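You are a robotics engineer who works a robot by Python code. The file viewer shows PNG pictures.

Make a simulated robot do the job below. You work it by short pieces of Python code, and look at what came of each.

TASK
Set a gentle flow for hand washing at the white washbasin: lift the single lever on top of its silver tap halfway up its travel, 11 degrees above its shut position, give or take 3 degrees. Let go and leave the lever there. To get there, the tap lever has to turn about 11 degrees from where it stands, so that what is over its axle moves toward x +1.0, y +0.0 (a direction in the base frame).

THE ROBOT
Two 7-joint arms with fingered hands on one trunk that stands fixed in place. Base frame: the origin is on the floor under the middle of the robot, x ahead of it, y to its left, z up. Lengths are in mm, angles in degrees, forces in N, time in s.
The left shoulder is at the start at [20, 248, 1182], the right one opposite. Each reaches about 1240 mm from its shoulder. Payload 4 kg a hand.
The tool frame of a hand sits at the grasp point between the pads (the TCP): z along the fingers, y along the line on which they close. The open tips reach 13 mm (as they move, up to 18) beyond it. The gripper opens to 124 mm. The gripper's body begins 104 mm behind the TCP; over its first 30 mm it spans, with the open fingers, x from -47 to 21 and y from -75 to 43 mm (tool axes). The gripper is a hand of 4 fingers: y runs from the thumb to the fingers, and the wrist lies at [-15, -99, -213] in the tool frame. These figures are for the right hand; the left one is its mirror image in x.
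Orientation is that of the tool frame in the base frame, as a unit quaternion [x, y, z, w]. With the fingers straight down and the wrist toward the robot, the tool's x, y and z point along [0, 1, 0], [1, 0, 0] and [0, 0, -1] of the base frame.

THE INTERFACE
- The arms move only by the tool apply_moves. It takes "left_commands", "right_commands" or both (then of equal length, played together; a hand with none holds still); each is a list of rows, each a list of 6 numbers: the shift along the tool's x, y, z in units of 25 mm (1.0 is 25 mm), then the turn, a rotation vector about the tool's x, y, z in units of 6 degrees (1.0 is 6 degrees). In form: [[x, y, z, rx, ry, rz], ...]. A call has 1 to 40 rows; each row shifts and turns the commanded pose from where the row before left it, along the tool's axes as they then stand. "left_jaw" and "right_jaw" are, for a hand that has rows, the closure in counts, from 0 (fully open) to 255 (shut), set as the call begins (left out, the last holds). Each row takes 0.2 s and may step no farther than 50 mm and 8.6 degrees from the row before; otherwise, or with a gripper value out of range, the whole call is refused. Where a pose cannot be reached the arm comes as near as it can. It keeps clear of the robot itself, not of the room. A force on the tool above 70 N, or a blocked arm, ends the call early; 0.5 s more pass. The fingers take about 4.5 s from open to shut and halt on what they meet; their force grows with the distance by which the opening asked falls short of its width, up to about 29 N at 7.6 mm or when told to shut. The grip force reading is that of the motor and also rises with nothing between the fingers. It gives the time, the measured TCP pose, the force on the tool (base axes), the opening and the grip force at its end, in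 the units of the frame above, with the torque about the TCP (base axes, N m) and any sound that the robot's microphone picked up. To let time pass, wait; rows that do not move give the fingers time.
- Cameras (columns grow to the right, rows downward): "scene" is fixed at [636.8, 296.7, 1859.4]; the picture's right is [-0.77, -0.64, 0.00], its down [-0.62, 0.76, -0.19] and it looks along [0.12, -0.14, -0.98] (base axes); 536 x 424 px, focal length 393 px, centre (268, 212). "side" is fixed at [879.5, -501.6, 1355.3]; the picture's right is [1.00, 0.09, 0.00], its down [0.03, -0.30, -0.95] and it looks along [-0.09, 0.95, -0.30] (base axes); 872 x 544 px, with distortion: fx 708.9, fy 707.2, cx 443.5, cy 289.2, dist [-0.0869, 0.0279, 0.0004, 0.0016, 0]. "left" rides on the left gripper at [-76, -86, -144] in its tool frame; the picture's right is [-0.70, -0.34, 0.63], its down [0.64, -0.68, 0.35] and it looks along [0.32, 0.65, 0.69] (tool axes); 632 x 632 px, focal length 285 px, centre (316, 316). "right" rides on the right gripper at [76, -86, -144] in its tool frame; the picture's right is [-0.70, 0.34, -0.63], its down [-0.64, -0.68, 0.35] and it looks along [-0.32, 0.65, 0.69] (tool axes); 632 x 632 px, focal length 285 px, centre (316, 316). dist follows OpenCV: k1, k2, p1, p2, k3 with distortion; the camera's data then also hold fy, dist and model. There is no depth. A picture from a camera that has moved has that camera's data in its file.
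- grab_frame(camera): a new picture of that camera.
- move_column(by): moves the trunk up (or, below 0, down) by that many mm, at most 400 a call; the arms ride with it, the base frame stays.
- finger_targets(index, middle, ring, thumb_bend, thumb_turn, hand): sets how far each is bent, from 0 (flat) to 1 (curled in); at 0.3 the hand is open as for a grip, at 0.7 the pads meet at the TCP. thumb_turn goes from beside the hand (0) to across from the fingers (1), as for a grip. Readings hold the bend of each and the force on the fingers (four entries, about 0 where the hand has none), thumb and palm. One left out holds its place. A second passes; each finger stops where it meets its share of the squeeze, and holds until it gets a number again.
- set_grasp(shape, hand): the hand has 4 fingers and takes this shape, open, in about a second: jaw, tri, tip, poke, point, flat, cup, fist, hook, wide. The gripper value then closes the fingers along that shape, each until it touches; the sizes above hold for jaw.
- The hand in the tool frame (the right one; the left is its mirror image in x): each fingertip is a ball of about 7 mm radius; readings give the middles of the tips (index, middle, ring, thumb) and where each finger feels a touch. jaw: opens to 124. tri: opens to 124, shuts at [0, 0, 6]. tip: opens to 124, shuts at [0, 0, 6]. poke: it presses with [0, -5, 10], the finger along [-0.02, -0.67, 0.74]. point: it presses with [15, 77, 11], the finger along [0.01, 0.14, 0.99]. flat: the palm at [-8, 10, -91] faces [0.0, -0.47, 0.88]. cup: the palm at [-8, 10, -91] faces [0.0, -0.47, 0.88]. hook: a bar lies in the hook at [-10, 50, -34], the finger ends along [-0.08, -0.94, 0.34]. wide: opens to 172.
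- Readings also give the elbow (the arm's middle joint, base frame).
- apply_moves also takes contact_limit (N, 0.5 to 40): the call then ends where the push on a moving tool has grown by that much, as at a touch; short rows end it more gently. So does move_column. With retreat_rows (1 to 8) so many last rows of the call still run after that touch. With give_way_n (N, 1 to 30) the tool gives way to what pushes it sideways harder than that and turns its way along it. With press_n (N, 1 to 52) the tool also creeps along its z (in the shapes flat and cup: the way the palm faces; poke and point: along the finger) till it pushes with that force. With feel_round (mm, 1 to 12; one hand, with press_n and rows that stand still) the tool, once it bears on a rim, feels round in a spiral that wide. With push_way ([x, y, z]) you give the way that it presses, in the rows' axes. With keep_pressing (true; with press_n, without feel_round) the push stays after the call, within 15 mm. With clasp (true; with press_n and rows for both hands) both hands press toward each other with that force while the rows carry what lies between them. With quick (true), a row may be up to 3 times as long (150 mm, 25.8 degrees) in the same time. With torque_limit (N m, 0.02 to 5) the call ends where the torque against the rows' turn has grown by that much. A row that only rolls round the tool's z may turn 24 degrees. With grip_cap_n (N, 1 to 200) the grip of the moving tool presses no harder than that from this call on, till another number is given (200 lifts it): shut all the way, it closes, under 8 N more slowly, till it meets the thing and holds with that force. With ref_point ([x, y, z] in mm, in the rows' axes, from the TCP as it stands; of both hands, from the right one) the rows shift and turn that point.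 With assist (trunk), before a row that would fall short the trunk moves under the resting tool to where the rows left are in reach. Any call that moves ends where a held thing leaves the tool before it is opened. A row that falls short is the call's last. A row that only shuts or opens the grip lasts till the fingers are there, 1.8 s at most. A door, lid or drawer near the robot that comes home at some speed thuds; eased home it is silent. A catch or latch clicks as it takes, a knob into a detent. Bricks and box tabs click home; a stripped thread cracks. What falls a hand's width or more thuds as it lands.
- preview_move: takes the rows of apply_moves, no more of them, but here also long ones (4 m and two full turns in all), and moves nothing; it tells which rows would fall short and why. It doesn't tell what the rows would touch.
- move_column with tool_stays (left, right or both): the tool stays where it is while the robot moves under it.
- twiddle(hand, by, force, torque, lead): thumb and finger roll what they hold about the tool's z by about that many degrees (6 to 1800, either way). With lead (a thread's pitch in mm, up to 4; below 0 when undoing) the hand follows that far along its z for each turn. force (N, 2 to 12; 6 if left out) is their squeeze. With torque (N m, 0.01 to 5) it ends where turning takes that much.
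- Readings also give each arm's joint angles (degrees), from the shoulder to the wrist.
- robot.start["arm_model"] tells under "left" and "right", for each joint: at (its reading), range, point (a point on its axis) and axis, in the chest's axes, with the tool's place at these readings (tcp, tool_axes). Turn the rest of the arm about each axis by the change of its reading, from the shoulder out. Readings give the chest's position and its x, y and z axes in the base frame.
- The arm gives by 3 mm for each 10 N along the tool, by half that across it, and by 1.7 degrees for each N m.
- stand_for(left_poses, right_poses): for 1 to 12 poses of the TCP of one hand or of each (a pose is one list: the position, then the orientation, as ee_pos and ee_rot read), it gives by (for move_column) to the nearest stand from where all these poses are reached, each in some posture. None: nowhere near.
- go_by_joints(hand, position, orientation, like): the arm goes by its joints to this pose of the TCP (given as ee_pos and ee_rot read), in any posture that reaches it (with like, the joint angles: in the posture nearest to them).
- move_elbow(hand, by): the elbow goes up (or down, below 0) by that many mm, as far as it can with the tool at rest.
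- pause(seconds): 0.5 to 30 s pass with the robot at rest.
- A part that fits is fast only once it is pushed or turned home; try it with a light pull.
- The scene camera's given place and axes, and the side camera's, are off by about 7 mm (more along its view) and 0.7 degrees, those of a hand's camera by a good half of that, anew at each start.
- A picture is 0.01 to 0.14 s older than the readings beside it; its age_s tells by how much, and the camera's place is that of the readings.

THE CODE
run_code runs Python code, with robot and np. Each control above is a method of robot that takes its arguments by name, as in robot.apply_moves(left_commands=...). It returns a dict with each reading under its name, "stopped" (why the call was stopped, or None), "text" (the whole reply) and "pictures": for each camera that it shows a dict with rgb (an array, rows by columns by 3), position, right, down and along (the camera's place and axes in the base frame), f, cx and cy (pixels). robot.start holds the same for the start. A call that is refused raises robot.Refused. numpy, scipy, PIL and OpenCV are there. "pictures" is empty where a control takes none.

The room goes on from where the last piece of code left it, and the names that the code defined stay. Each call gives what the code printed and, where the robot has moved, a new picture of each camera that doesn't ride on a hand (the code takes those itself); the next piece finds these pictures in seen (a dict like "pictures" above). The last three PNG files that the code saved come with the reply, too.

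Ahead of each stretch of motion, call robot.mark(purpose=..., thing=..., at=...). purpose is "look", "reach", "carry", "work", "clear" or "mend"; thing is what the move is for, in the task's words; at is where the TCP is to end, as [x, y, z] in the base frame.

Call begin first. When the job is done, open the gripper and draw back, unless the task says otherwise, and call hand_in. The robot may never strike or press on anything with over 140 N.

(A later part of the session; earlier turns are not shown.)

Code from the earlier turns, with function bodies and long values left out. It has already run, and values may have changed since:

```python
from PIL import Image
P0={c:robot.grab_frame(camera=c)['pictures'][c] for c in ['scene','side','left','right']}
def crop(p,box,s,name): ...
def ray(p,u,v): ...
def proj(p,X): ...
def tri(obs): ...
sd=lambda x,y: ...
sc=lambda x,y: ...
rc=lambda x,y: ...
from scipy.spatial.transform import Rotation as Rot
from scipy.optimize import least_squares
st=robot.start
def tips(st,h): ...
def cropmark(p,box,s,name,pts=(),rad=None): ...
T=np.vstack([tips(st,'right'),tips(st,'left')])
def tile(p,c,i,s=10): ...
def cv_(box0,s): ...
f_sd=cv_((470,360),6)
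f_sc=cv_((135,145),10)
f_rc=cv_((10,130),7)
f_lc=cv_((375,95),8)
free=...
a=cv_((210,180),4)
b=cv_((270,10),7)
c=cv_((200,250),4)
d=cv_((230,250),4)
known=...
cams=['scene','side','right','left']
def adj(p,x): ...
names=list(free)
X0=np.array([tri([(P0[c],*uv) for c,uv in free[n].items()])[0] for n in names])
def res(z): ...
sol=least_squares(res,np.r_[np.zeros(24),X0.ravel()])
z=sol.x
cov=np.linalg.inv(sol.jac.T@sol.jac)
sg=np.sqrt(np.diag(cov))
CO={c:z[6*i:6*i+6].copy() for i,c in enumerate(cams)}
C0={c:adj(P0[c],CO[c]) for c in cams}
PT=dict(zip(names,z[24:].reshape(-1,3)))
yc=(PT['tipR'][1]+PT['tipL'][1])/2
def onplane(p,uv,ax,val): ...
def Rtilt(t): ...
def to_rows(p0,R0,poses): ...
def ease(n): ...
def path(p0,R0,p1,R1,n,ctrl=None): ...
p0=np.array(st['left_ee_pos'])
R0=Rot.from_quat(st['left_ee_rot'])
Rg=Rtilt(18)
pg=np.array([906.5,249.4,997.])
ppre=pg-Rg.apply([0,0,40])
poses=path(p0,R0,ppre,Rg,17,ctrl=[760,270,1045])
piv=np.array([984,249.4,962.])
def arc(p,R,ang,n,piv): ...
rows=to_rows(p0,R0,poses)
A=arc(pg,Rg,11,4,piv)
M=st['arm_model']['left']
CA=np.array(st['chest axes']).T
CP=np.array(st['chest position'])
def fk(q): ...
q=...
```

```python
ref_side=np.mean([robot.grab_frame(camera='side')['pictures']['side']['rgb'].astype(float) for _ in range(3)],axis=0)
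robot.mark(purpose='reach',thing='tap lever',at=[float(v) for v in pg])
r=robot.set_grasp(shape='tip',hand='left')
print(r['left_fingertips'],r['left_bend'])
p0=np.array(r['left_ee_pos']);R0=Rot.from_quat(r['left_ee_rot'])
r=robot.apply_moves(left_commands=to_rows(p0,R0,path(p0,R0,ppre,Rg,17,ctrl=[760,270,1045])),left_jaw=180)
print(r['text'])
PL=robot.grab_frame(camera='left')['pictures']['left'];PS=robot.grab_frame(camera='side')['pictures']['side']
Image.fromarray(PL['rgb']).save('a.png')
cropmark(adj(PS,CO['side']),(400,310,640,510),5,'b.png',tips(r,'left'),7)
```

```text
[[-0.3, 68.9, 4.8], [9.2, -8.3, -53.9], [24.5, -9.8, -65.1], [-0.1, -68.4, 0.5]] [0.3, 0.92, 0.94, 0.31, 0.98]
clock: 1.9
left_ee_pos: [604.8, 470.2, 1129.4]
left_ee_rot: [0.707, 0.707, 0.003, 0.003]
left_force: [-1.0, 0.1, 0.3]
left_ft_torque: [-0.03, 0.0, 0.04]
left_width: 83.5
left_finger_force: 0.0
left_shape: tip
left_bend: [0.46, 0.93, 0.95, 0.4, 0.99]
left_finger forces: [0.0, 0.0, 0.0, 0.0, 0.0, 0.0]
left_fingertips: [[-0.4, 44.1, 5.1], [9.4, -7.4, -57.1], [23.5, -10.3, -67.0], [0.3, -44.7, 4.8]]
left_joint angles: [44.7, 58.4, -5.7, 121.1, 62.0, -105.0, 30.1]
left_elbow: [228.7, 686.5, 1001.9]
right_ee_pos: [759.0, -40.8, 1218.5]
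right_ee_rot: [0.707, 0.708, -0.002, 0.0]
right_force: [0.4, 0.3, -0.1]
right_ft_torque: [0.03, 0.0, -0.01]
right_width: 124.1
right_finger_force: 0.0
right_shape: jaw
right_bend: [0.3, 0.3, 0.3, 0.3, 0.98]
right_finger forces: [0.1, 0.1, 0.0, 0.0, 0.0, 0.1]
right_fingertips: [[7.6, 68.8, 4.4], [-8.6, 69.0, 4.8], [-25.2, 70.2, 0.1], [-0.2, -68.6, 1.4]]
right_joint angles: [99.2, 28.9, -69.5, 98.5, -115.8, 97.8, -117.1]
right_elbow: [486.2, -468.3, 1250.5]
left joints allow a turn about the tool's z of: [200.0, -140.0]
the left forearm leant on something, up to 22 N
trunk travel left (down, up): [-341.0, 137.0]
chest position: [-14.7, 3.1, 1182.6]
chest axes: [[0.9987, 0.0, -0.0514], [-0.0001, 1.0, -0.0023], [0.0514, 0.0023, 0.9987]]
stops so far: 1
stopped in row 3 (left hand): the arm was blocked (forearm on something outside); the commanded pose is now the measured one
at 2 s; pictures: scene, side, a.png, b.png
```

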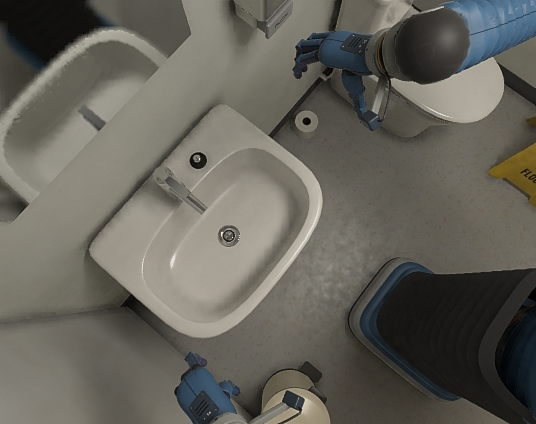

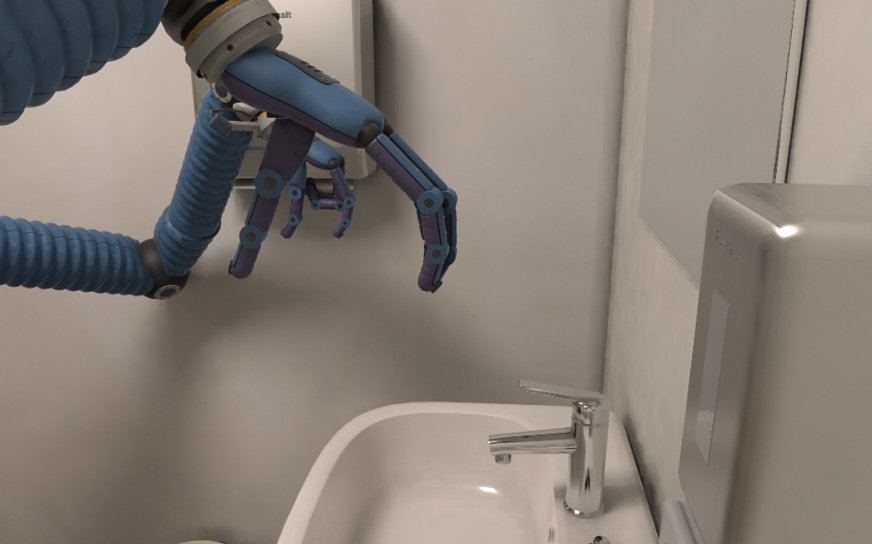

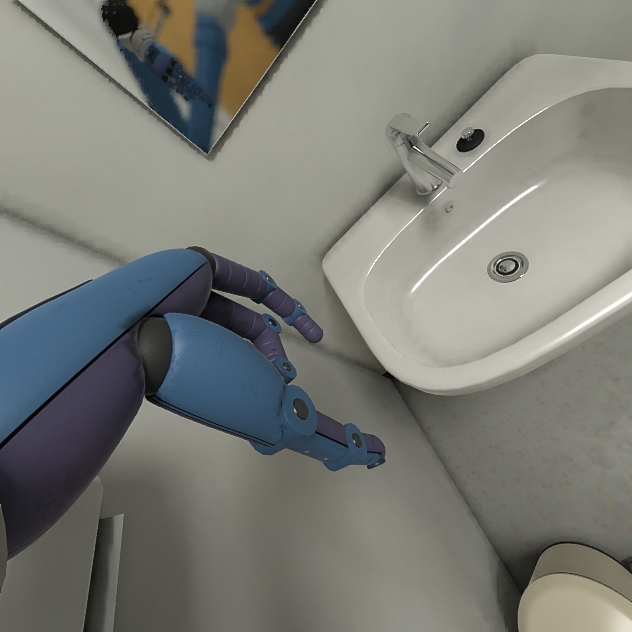

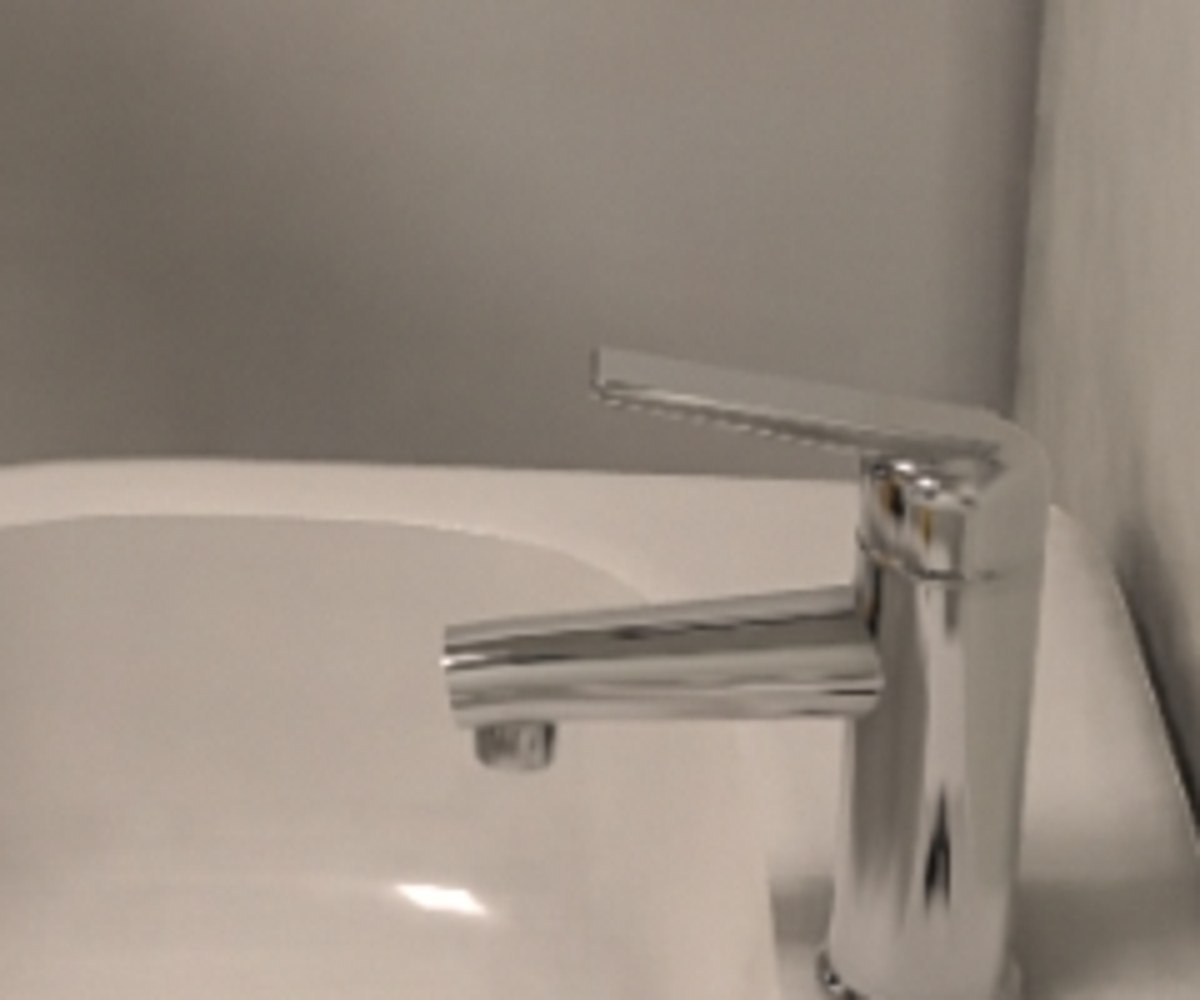

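```python
q0=np.array(r['left_joint angles']);print(fk(q0)[0],fk(q0)[2][3])
def ik(q,P_,Q_):
    q=np.array(q,float)
    for it in range(30):
        p,R,_=fk(q);e_=np.r_[P_-p,300*(Q_*R.inv()).as_rotvec()]
        J=np.array([np.r_[fk(q+dq)[0]-p,300*(fk(q+dq)[1]*R.inv()).as_rotvec()]/.01 for dq in np.eye(7)*.01]).T
        q=q+.6*np.linalg.pinv(J)@e_
    return q
def dbox(a,b,lo,hi):
    X=a+np.linspace(0,1,60)[:,None]*(b-a);return np.linalg.norm(X-np.clip(X,lo,hi),axis=1).min()
ppre=pg-Rg.apply([0,0,60])
for seed in([25,18,-13,108,-30,-24,46],[30,25,-22,110,-35,-35,45]):
    q1=ik(seed,ppre,Rg);print('q1',np.round(q1,1))
    for s in [0,.02,.05,.1,.2,.3,.4,.5,.6,.7,.8,.9,1]:
        p,R,pt=fk(q0+(q1-q0)*s)
        print(s,np.round(p),'elbow',np.round(pt[3]),'wrist',np.round(pt[5]),'disp',round(dbox(pt[3],pt[5],[345,645,1160],[650,760,1600])),'basin',round(dbox(pt[3],pt[5],[625,-30,650],[1080,530,840])),'z',np.round(R.apply([0,0,1]),2))
crop(PS,(110,60,400,330),4,'a.png');crop(P0['side'],(110,60,400,330),4,'b.png')
```

```text
[ 599.69549494  467.18999875 1133.90450607] [ 231.26741441  689.21355489 1001.98249556]
q1 [ 24.   18.8 -13.1 111.  -29.1 -26.1  45.8]
0 [ 600.  467. 1134.] elbow [ 231.  689. 1002.] wrist [ 497.  482. 1346.] disp 44 basin 421 z [ 0.02 -0.   -1.  ]
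0.02 [ 611.  464. 1130.] elbow [234. 685. 996.] wrist [ 502.  480. 1339.] disp 50 basin 414 z [ 0.04 -0.01 -1.  ]
0.05 [ 627.  460. 1125.] elbow [238. 679. 987.] wrist [ 510.  477. 1328.] disp 59 basin 403 z [ 0.09 -0.02 -1.  ]
0.1 [ 653.  453. 1116.] elbow [244. 669. 971.] wrist [ 522.  471. 1311.] disp 75 basin 384 z [ 0.15 -0.04 -0.99]
0.2 [ 701.  439. 1101.] elbow [254. 646. 941.] wrist [ 543.  456. 1275.] disp 107 basin 349 z [ 0.29 -0.06 -0.95]
0.3 [ 743.  426. 1087.] elbow [261. 622. 910.] wrist [ 562.  440. 1238.] disp 141 basin 316 z [ 0.42 -0.06 -0.91]
0.4 [ 778.  411. 1075.] elbow [265. 596. 881.] wrist [ 579.  421. 1201.] disp 177 basin 286 z [ 0.54 -0.06 -0.84]
0.5 [ 806.  395. 1065.] elbow [266. 568. 852.] wrist [ 592.  400. 1163.] disp 214 basin 257 z [ 0.64 -0.04 -0.76]
0.6 [ 827.  375. 1055.] elbow [264. 538. 825.] wrist [ 603.  377. 1126.] disp 253 basin 228 z [ 0.73 -0.02 -0.68]
0.7 [ 842.  352. 1046.] elbow [260. 507. 799.] wrist [ 610.  351. 1089.] disp 292 basin 201 z [ 0.81 -0.01 -0.59]
0.8 [ 850.  323. 1036.] elbow [253. 475. 775.] wrist [ 615.  324. 1054.] disp 333 basin 176 z [ 0.87  0.01 -0.49]
0.9 [ 852.  289. 1026.] elbow [244. 442. 753.] wrist [ 617.  295. 1020.] disp 374 basin 151 z [ 0.92  0.01 -0.4 ]
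1 [ 849.  249. 1016.] elbow [233. 408. 734.] wrist [616. 264. 987.] disp 416 basin 128 z [ 0.95  0.   -0.31]
q1 [ 25.1  22.6 -16.5 111.  -33.6 -28.4  53.8]
0 [ 600.  467. 1134.] elbow [ 231.  689. 1002.] wrist [ 497.  482. 1346.] disp 44 basin 421 z [ 0.02 -0.   -1.  ]
0.02 [ 611.  465. 1130.] elbow [234. 686. 996.] wrist [ 502.  480. 1339.] disp 49 basin 414 z [ 0.04 -0.01 -1.  ]
0.05 [ 627.  461. 1125.] elbow [237. 680. 988.] wrist [ 510.  477. 1328.] disp 58 basin 404 z [ 0.08 -0.02 -1.  ]
0.1 [ 653.  456. 1116.] elbow [243. 671. 974.] wrist [ 522.  470. 1311.] disp 73 basin 386 z [ 0.15 -0.03 -0.99]
0.2 [ 701.  445. 1100.] elbow [251. 651. 945.] wrist [ 543.  456. 1275.] disp 104 basin 352 z [ 0.29 -0.05 -0.96]
0.3 [ 743.  434. 1087.] elbow [258. 629. 917.] wrist [ 563.  439. 1238.] disp 137 basin 320 z [ 0.42 -0.04 -0.91]
0.4 [ 778.  421. 1075.] elbow [262. 605. 890.] wrist [ 579.  421. 1201.] disp 172 basin 290 z [ 0.54 -0.03 -0.84]
0.5 [ 806.  405. 1065.] elbow [263. 581. 863.] wrist [ 592.  399. 1164.] disp 208 basin 261 z [ 0.64 -0.01 -0.77]
0.6 [ 827.  385. 1055.] elbow [262. 555. 837.] wrist [ 603.  376. 1127.] disp 246 basin 233 z [ 0.73  0.01 -0.68]
0.7 [ 842.  360. 1047.] elbow [259. 527. 813.] wrist [ 611.  351. 1090.] disp 286 basin 205 z [ 0.81  0.02 -0.59]
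0.8 [ 850.  330. 1037.] elbow [253. 499. 789.] wrist [ 615.  324. 1054.] disp 326 basin 179 z [ 0.87  0.03 -0.49]
0.9 [ 853.  293. 1027.] elbow [246. 469. 768.] wrist [ 617.  295. 1020.] disp 368 basin 153 z [ 0.92  0.02 -0.4 ]
1 [ 849.  249. 1016.] elbow [236. 439. 748.] wrist [616. 264. 987.] disp 409 basin 129 z [ 0.95  0.   -0.31]
at 2 s; pictures: a.png, b.png
```

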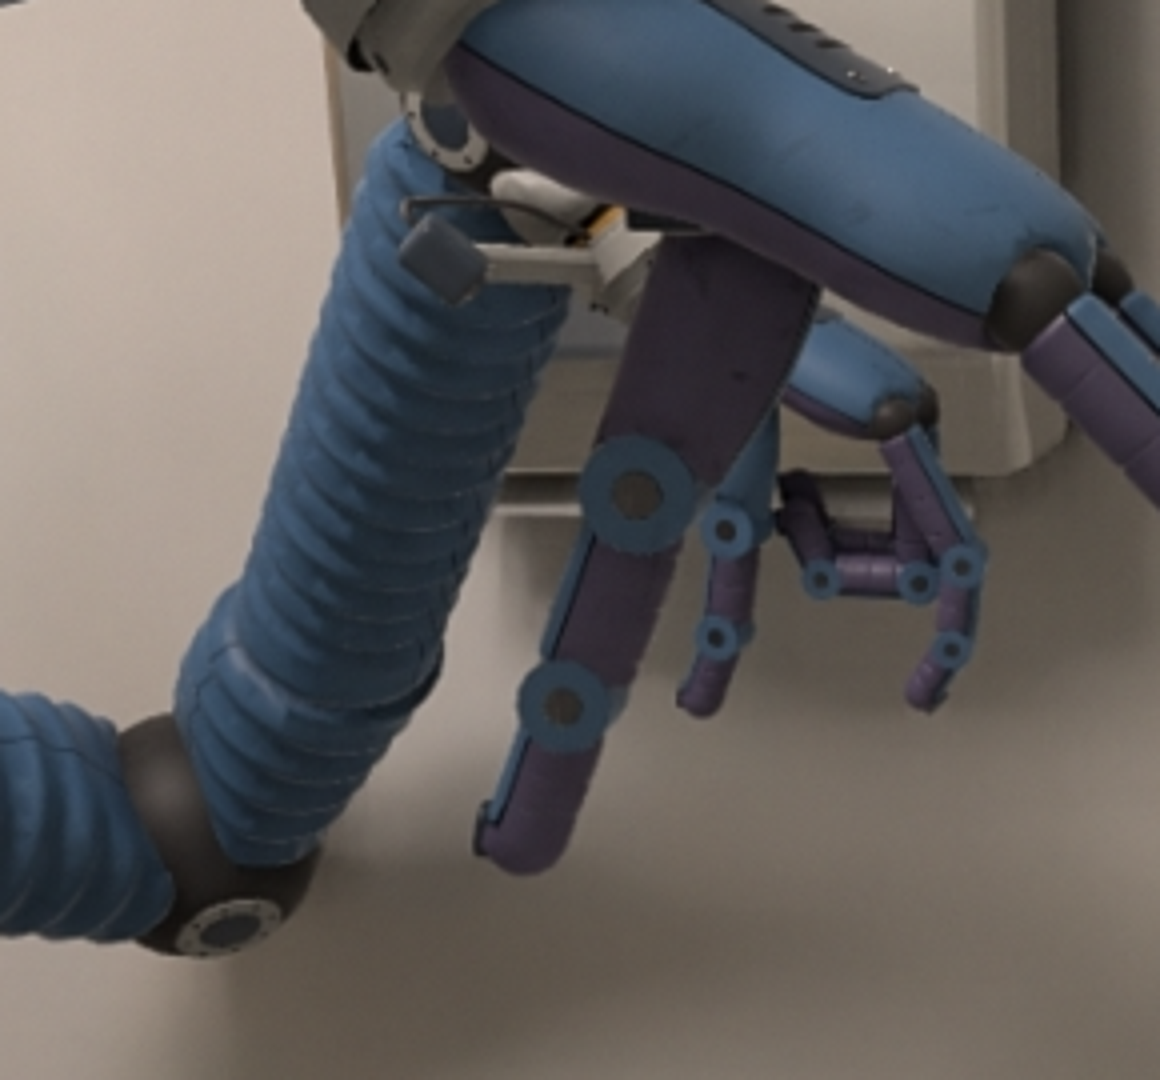

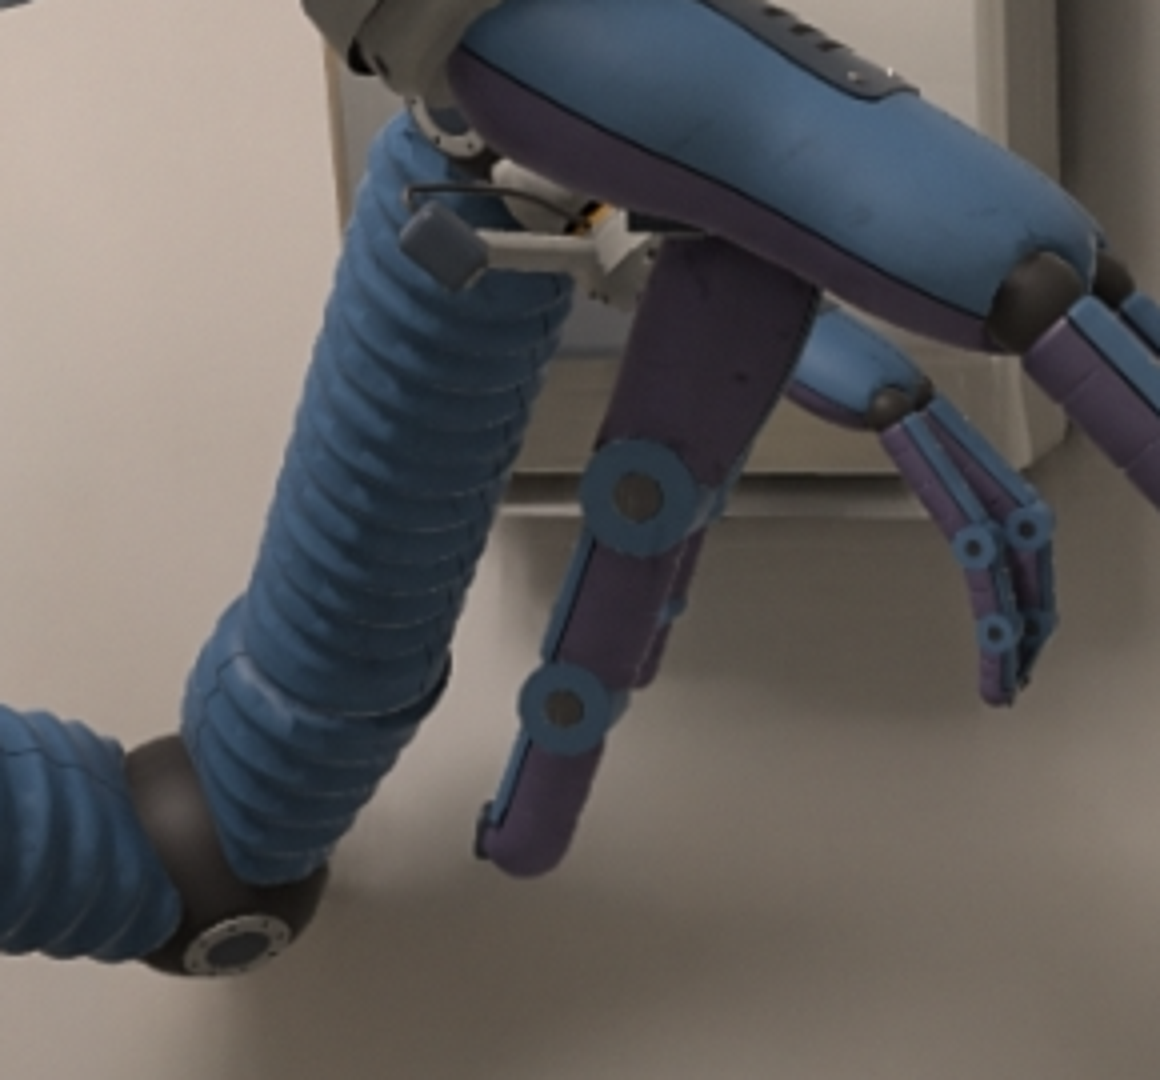

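```python
robot.mark(purpose='reach',thing='tap lever',at=[float(v) for v in ppre])
r=robot.go_by_joints(hand='left',position=[float(v) for v in ppre],orientation=[float(v) for v in Rg.as_quat()],like=[float(v) for v in q1])
def show(r):
    print('\n'.join(l for l in r['text'].split('\n') if not l.startswith('right_')))
show(r)
PL=robot.grab_frame(camera='left')['pictures']['left'];PS=robot.grab_frame(camera='side')['pictures']['side'];PR=robot.grab_frame(camera='right')['pictures']['right'];PC=robot.grab_frame(camera='scene')['pictures']['scene']
cropmark(PL,(200,200,500,500),3,'a.png',list(tips(r,'left'))+[PT['tipR'],PT['tipL']])
cropmark(adj(PS,CO['side']),(400,290,640,490),5,'b.png',tips(r,'left'),7)
cropmark(adj(PC,CO['scene']),(135,145,255,265),8,'c.png',list(tips(r,'left')[[0,3]])+[PT['tipR'],PT['tipL']])
```

```text
clock: 6.5
left_ee_pos: [849.1, 250.7, 1016.1]
left_ee_rot: [0.571, 0.573, 0.416, 0.416]
left_force: [0.2, -0.3, 0.1]
left_ft_torque: [-0.02, -0.01, 0.04]
left_width: 39.1
left_finger_force: 0.1
left_shape: tip
left_bend: [0.58, 0.93, 0.95, 0.57, 1.0]
left_finger forces: [0.0, 0.0, 0.1, 0.0, 0.1, 0.1]
left_fingertips: [[-0.1, 24.9, 4.4], [8.9, -6.0, -57.8], [23.5, -10.3, -67.0], [-0.9, -28.1, 7.2]]
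left_joint angles: [73.8, 54.3, -88.7, 112.0, -42.1, -64.4, 110.4]
left_elbow: [335.3, 646.2, 1076.1]
trunk travel left (down, up): [-341.0, 137.0]
chest position: [-12.9, 1.5, 1182.0]
chest axes: [[0.9986, -0.0001, -0.0522], [0.0, 1.0, -0.0015], [0.0522, 0.0015, 0.9986]]
stops so far: 1
at 7 s; pictures: scene, side, a.png, b.png, c.png
```

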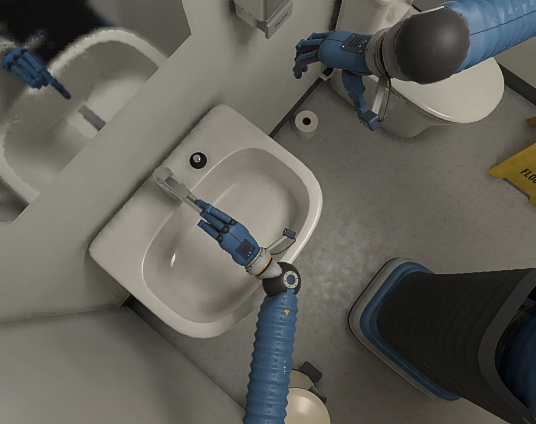

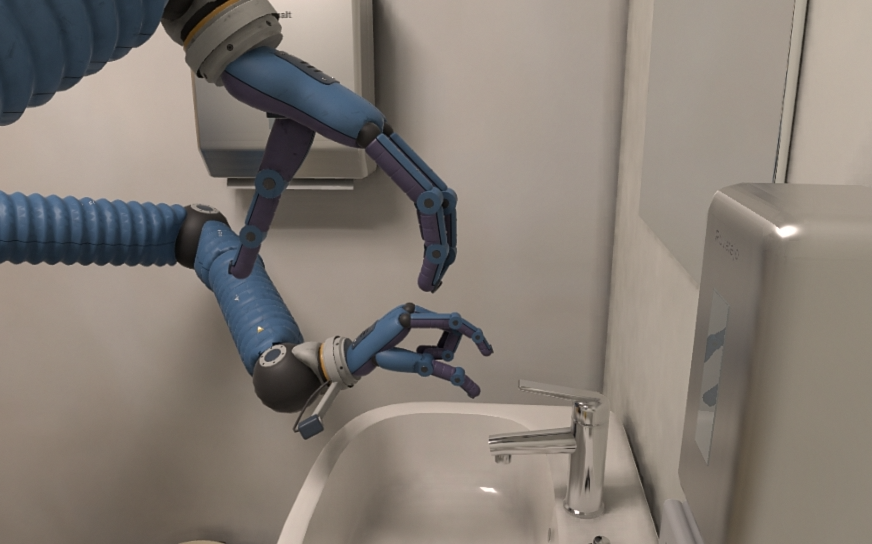

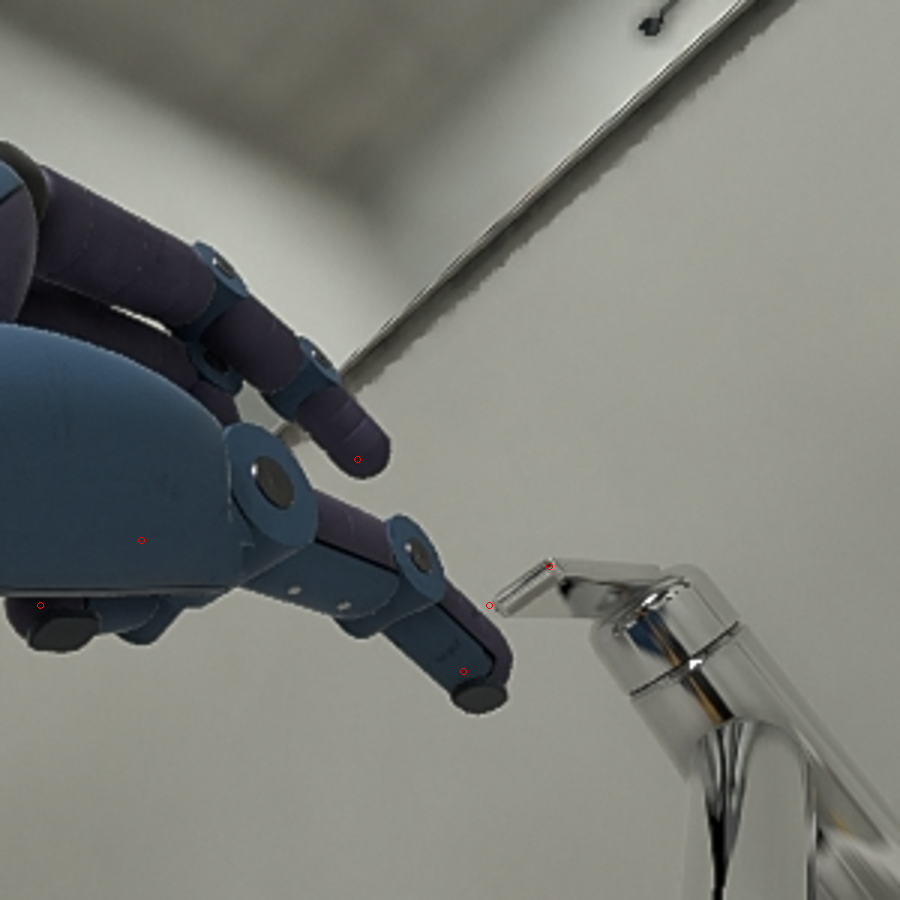

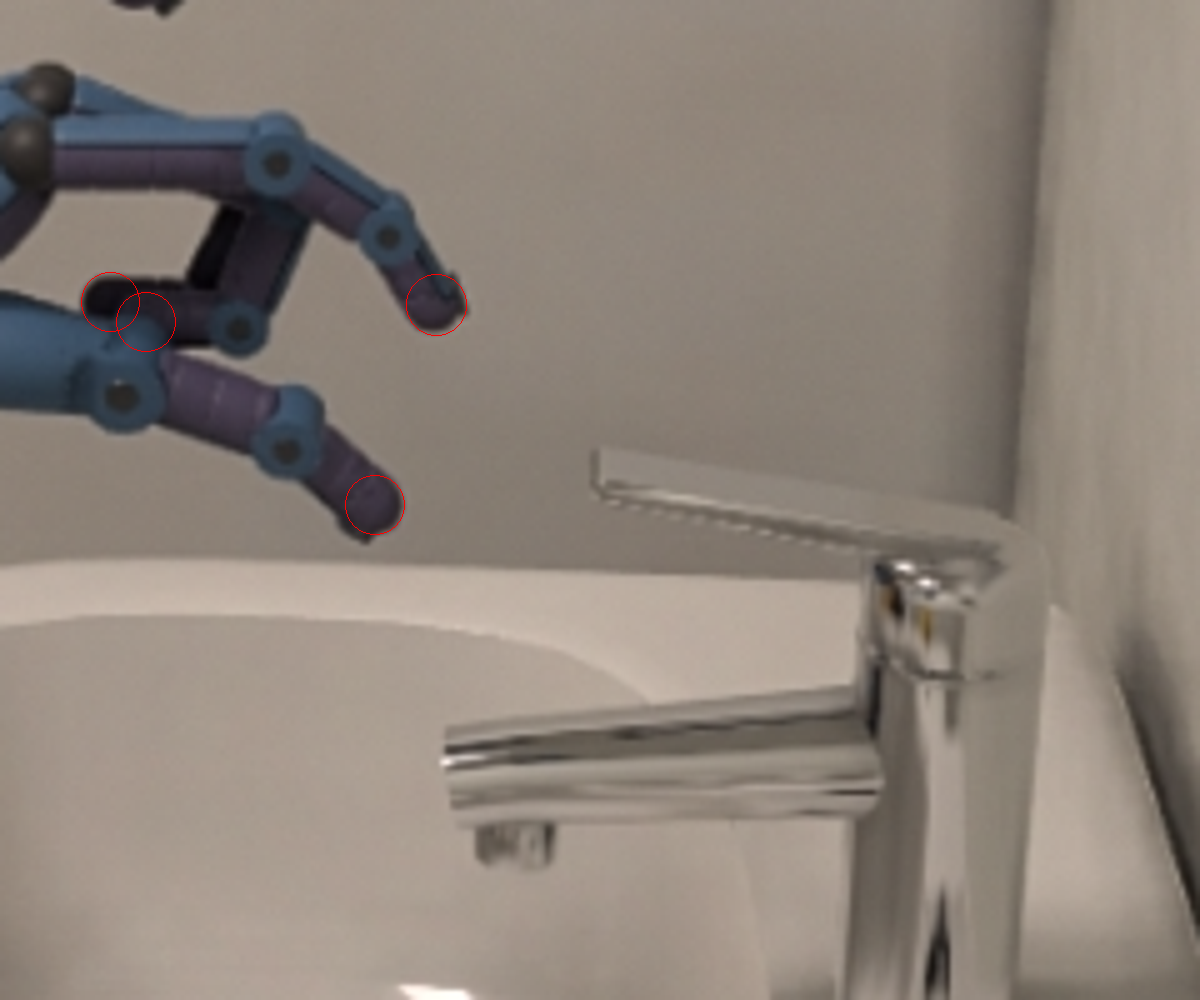

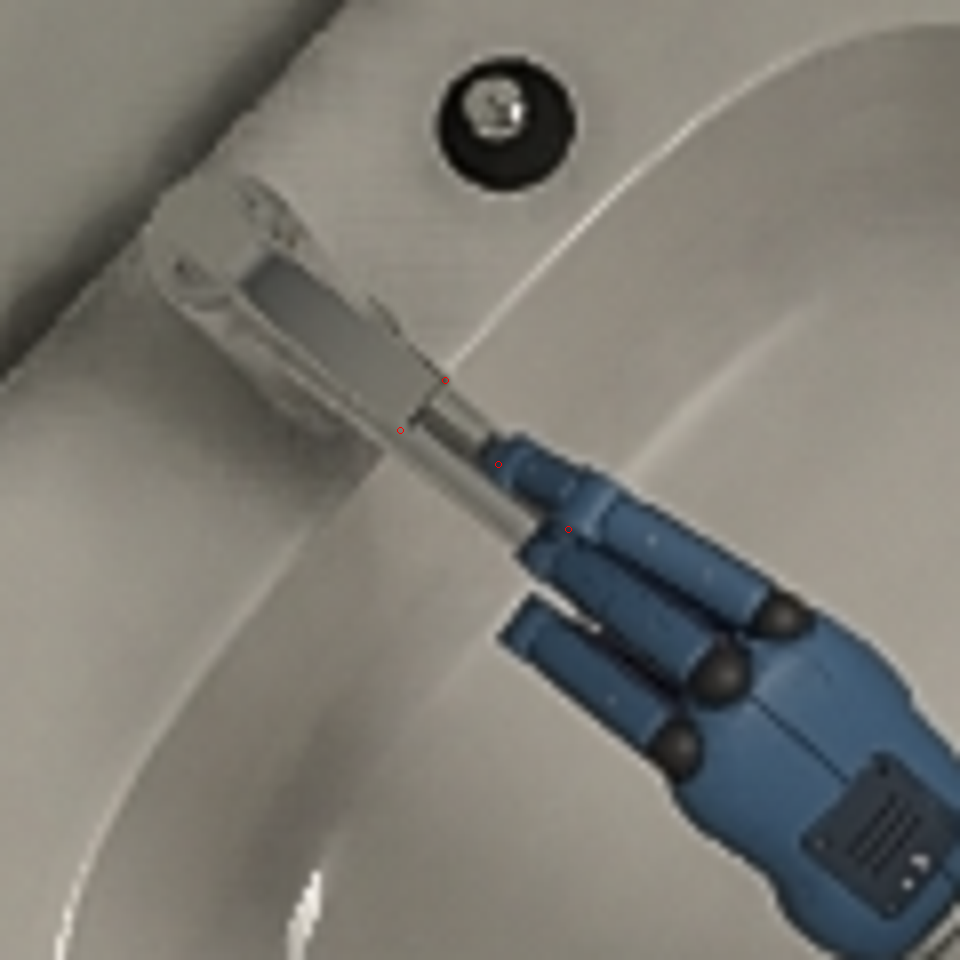

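```python
pg=np.array([903.5,249.4,996.5])
robot.mark(purpose='reach',thing='tap lever',at=[float(v) for v in pg])
r=robot.move_elbow(hand='left',by=-180)
print(r['left_elbow'],r['left_ee_pos'],r['left_joint angles'],r['stopped'])
if r['stopped'] is None and r['left_elbow'][2]<960:
    p0=np.array(r['left_ee_pos']);R0=Rot.from_quat(r['left_ee_rot'])
    r=robot.apply_moves(left_commands=to_rows(p0,R0,path(p0,R0,pg,Rg,5)),left_jaw=200)
show(r)
def look(r,pts=True):
    global PL,PS,PR,PC
    PL,PS,PR,PC=[robot.grab_frame(camera=c)['pictures'][c] for c in('left','side','right','scene')]
    cropmark(PL,(250,280,500,530),4,'a.png')
    cropmark(adj(PS,CO['side']),(470,330,640,500),6,'b.png',tips(r,'left')[[0,3]] if pts else [],7)
    cropmark(PR,(0,110,150,260),6,'c.png')
look(r)
```

```text
[280.6, 598.3, 896.9] [849.4, 250.6, 1016.2] [41.2, 45.2, -46.1, 111.8, -44.9, -47.3, 89.2] None
clock: 10.2
left_ee_pos: [904.9, 248.8, 994.3]
left_ee_rot: [0.571, 0.572, 0.416, 0.416]
left_force: [0.1, 0.1, -0.9]
left_ft_torque: [0.01, 0.0, 0.02]
left_width: 28.4
left_finger_force: 0.0
left_shape: tip
left_bend: [0.62, 0.93, 0.95, 0.61, 1.0]
left_finger forces: [0.0, 0.0, 0.1, 0.0, 0.0, 0.0]
left_fingertips: [[-0.1, 18.7, 4.0], [8.9, -6.0, -57.8], [24.1, -11.3, -66.4], [-1.2, -21.5, 6.8]]
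left_joint angles: [43.4, 41.2, -46.4, 103.1, -48.6, -42.9, 92.5]
left_elbow: [305.4, 568.0, 892.2]
left joints allow a turn about the tool's z of: [120.0, -170.0]
trunk travel left (down, up): [-341.0, 137.0]
chest position: [-13.3, 1.5, 1181.2]
chest axes: [[0.9986, 0.0, -0.0524], [0.0, 1.0, -0.0012], [0.0524, 0.0012, 0.9986]]
stops so far: 1
at 10 s; pictures: scene, side, a.png, b.png, c.png
```

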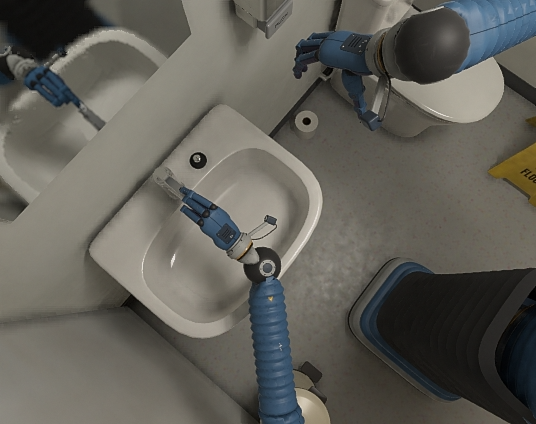

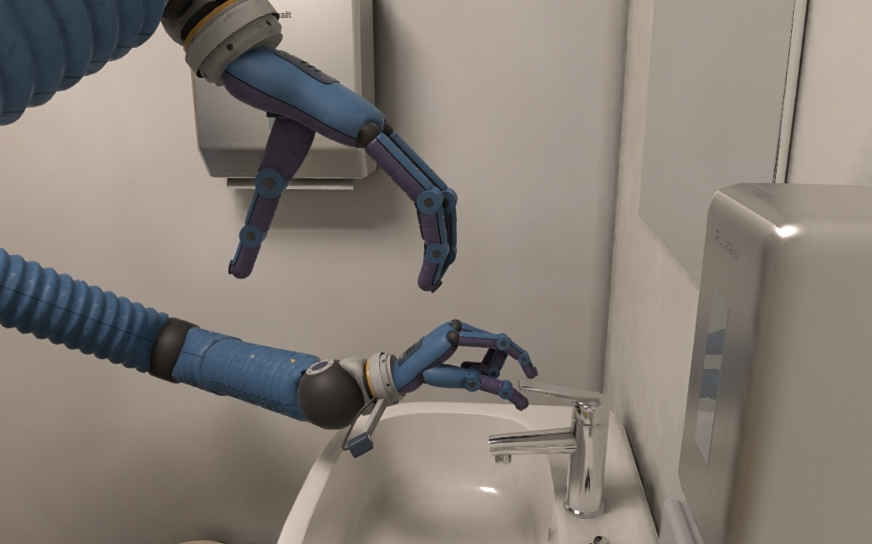

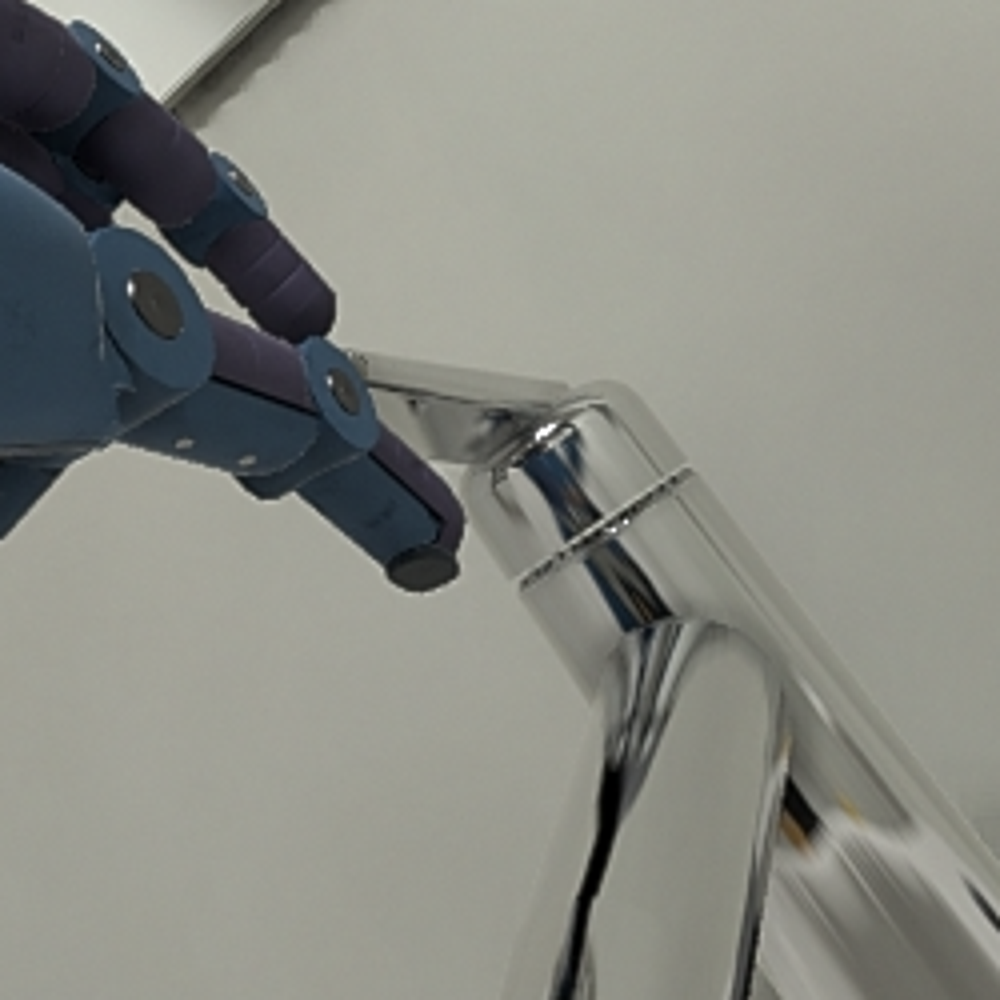

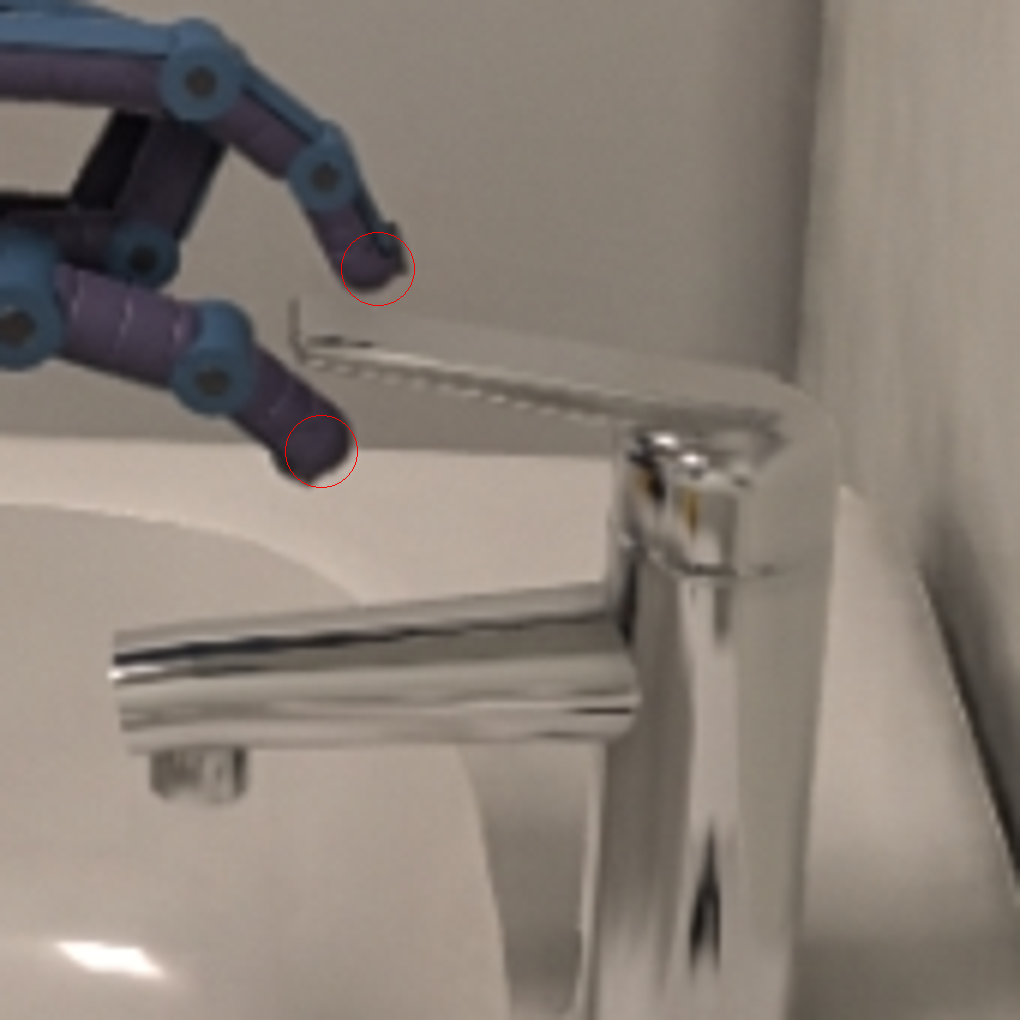

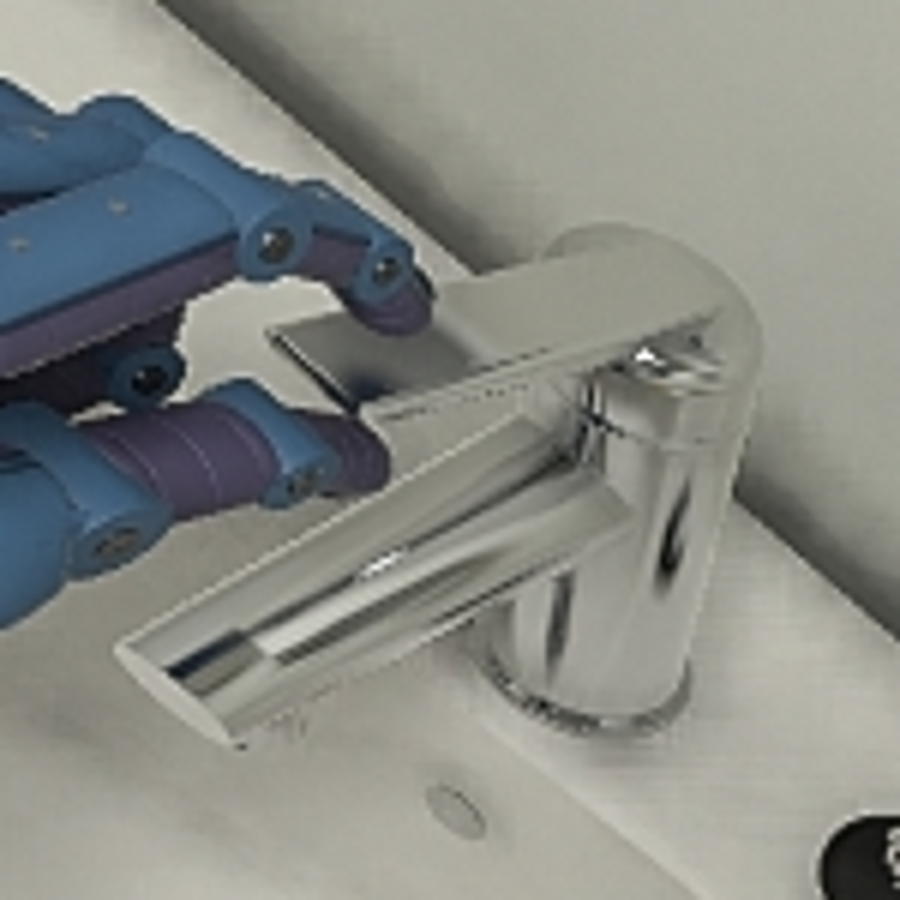

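```python
PS_shut,PR_shut,PL_shut=PS,PR,PL
r=robot.apply_moves(left_commands=[[0,0,0,0,0,0]],left_jaw=255,grip_cap_n=12)
show(r);look(r,False)
```

```text
clock: 12.5
left_ee_pos: [904.3, 248.4, 995.9]
left_ee_rot: [0.571, 0.572, 0.417, 0.416]
left_force: [-1.2, 0.4, 0.2]
left_mean force: [0.04, 0.17, 0.09]
left_ft_torque: [0.04, -0.06, -0.02]
left_width: 7.2
left_finger_force: 12.0
left_shape: tip
left_bend: [0.69, 0.94, 0.99, 0.67, 1.0]
left_finger forces: [10.8, 0.0, 0.1, 0.0, 10.7, 0.0]
left_fingertips: [[-1.3, 8.7, 4.9], [9.0, -5.1, -60.0], [24.6, -8.7, -74.0], [-0.8, -12.0, 7.5]]
left_touch: [[-1.1, 4.3, 4.8], -, -, [-1.9, -2.8, -0.3]]
left_joint angles: [43.3, 41.2, -46.3, 103.2, -48.7, -43.0, 92.5]
left_elbow: [304.5, 569.3, 886.3]
left joints allow a turn about the tool's z of: [120.0, -170.0]
trunk travel left (down, up): [-341.0, 137.0]
chest position: [-13.3, 1.6, 1181.1]
chest axes: [[0.9986, 0.0, -0.0523], [-0.0001, 1.0, -0.0012], [0.0523, 0.0012, 0.9986]]
stops so far: 1
at 12 s; pictures: scene, side, a.png, b.png, c.png
```

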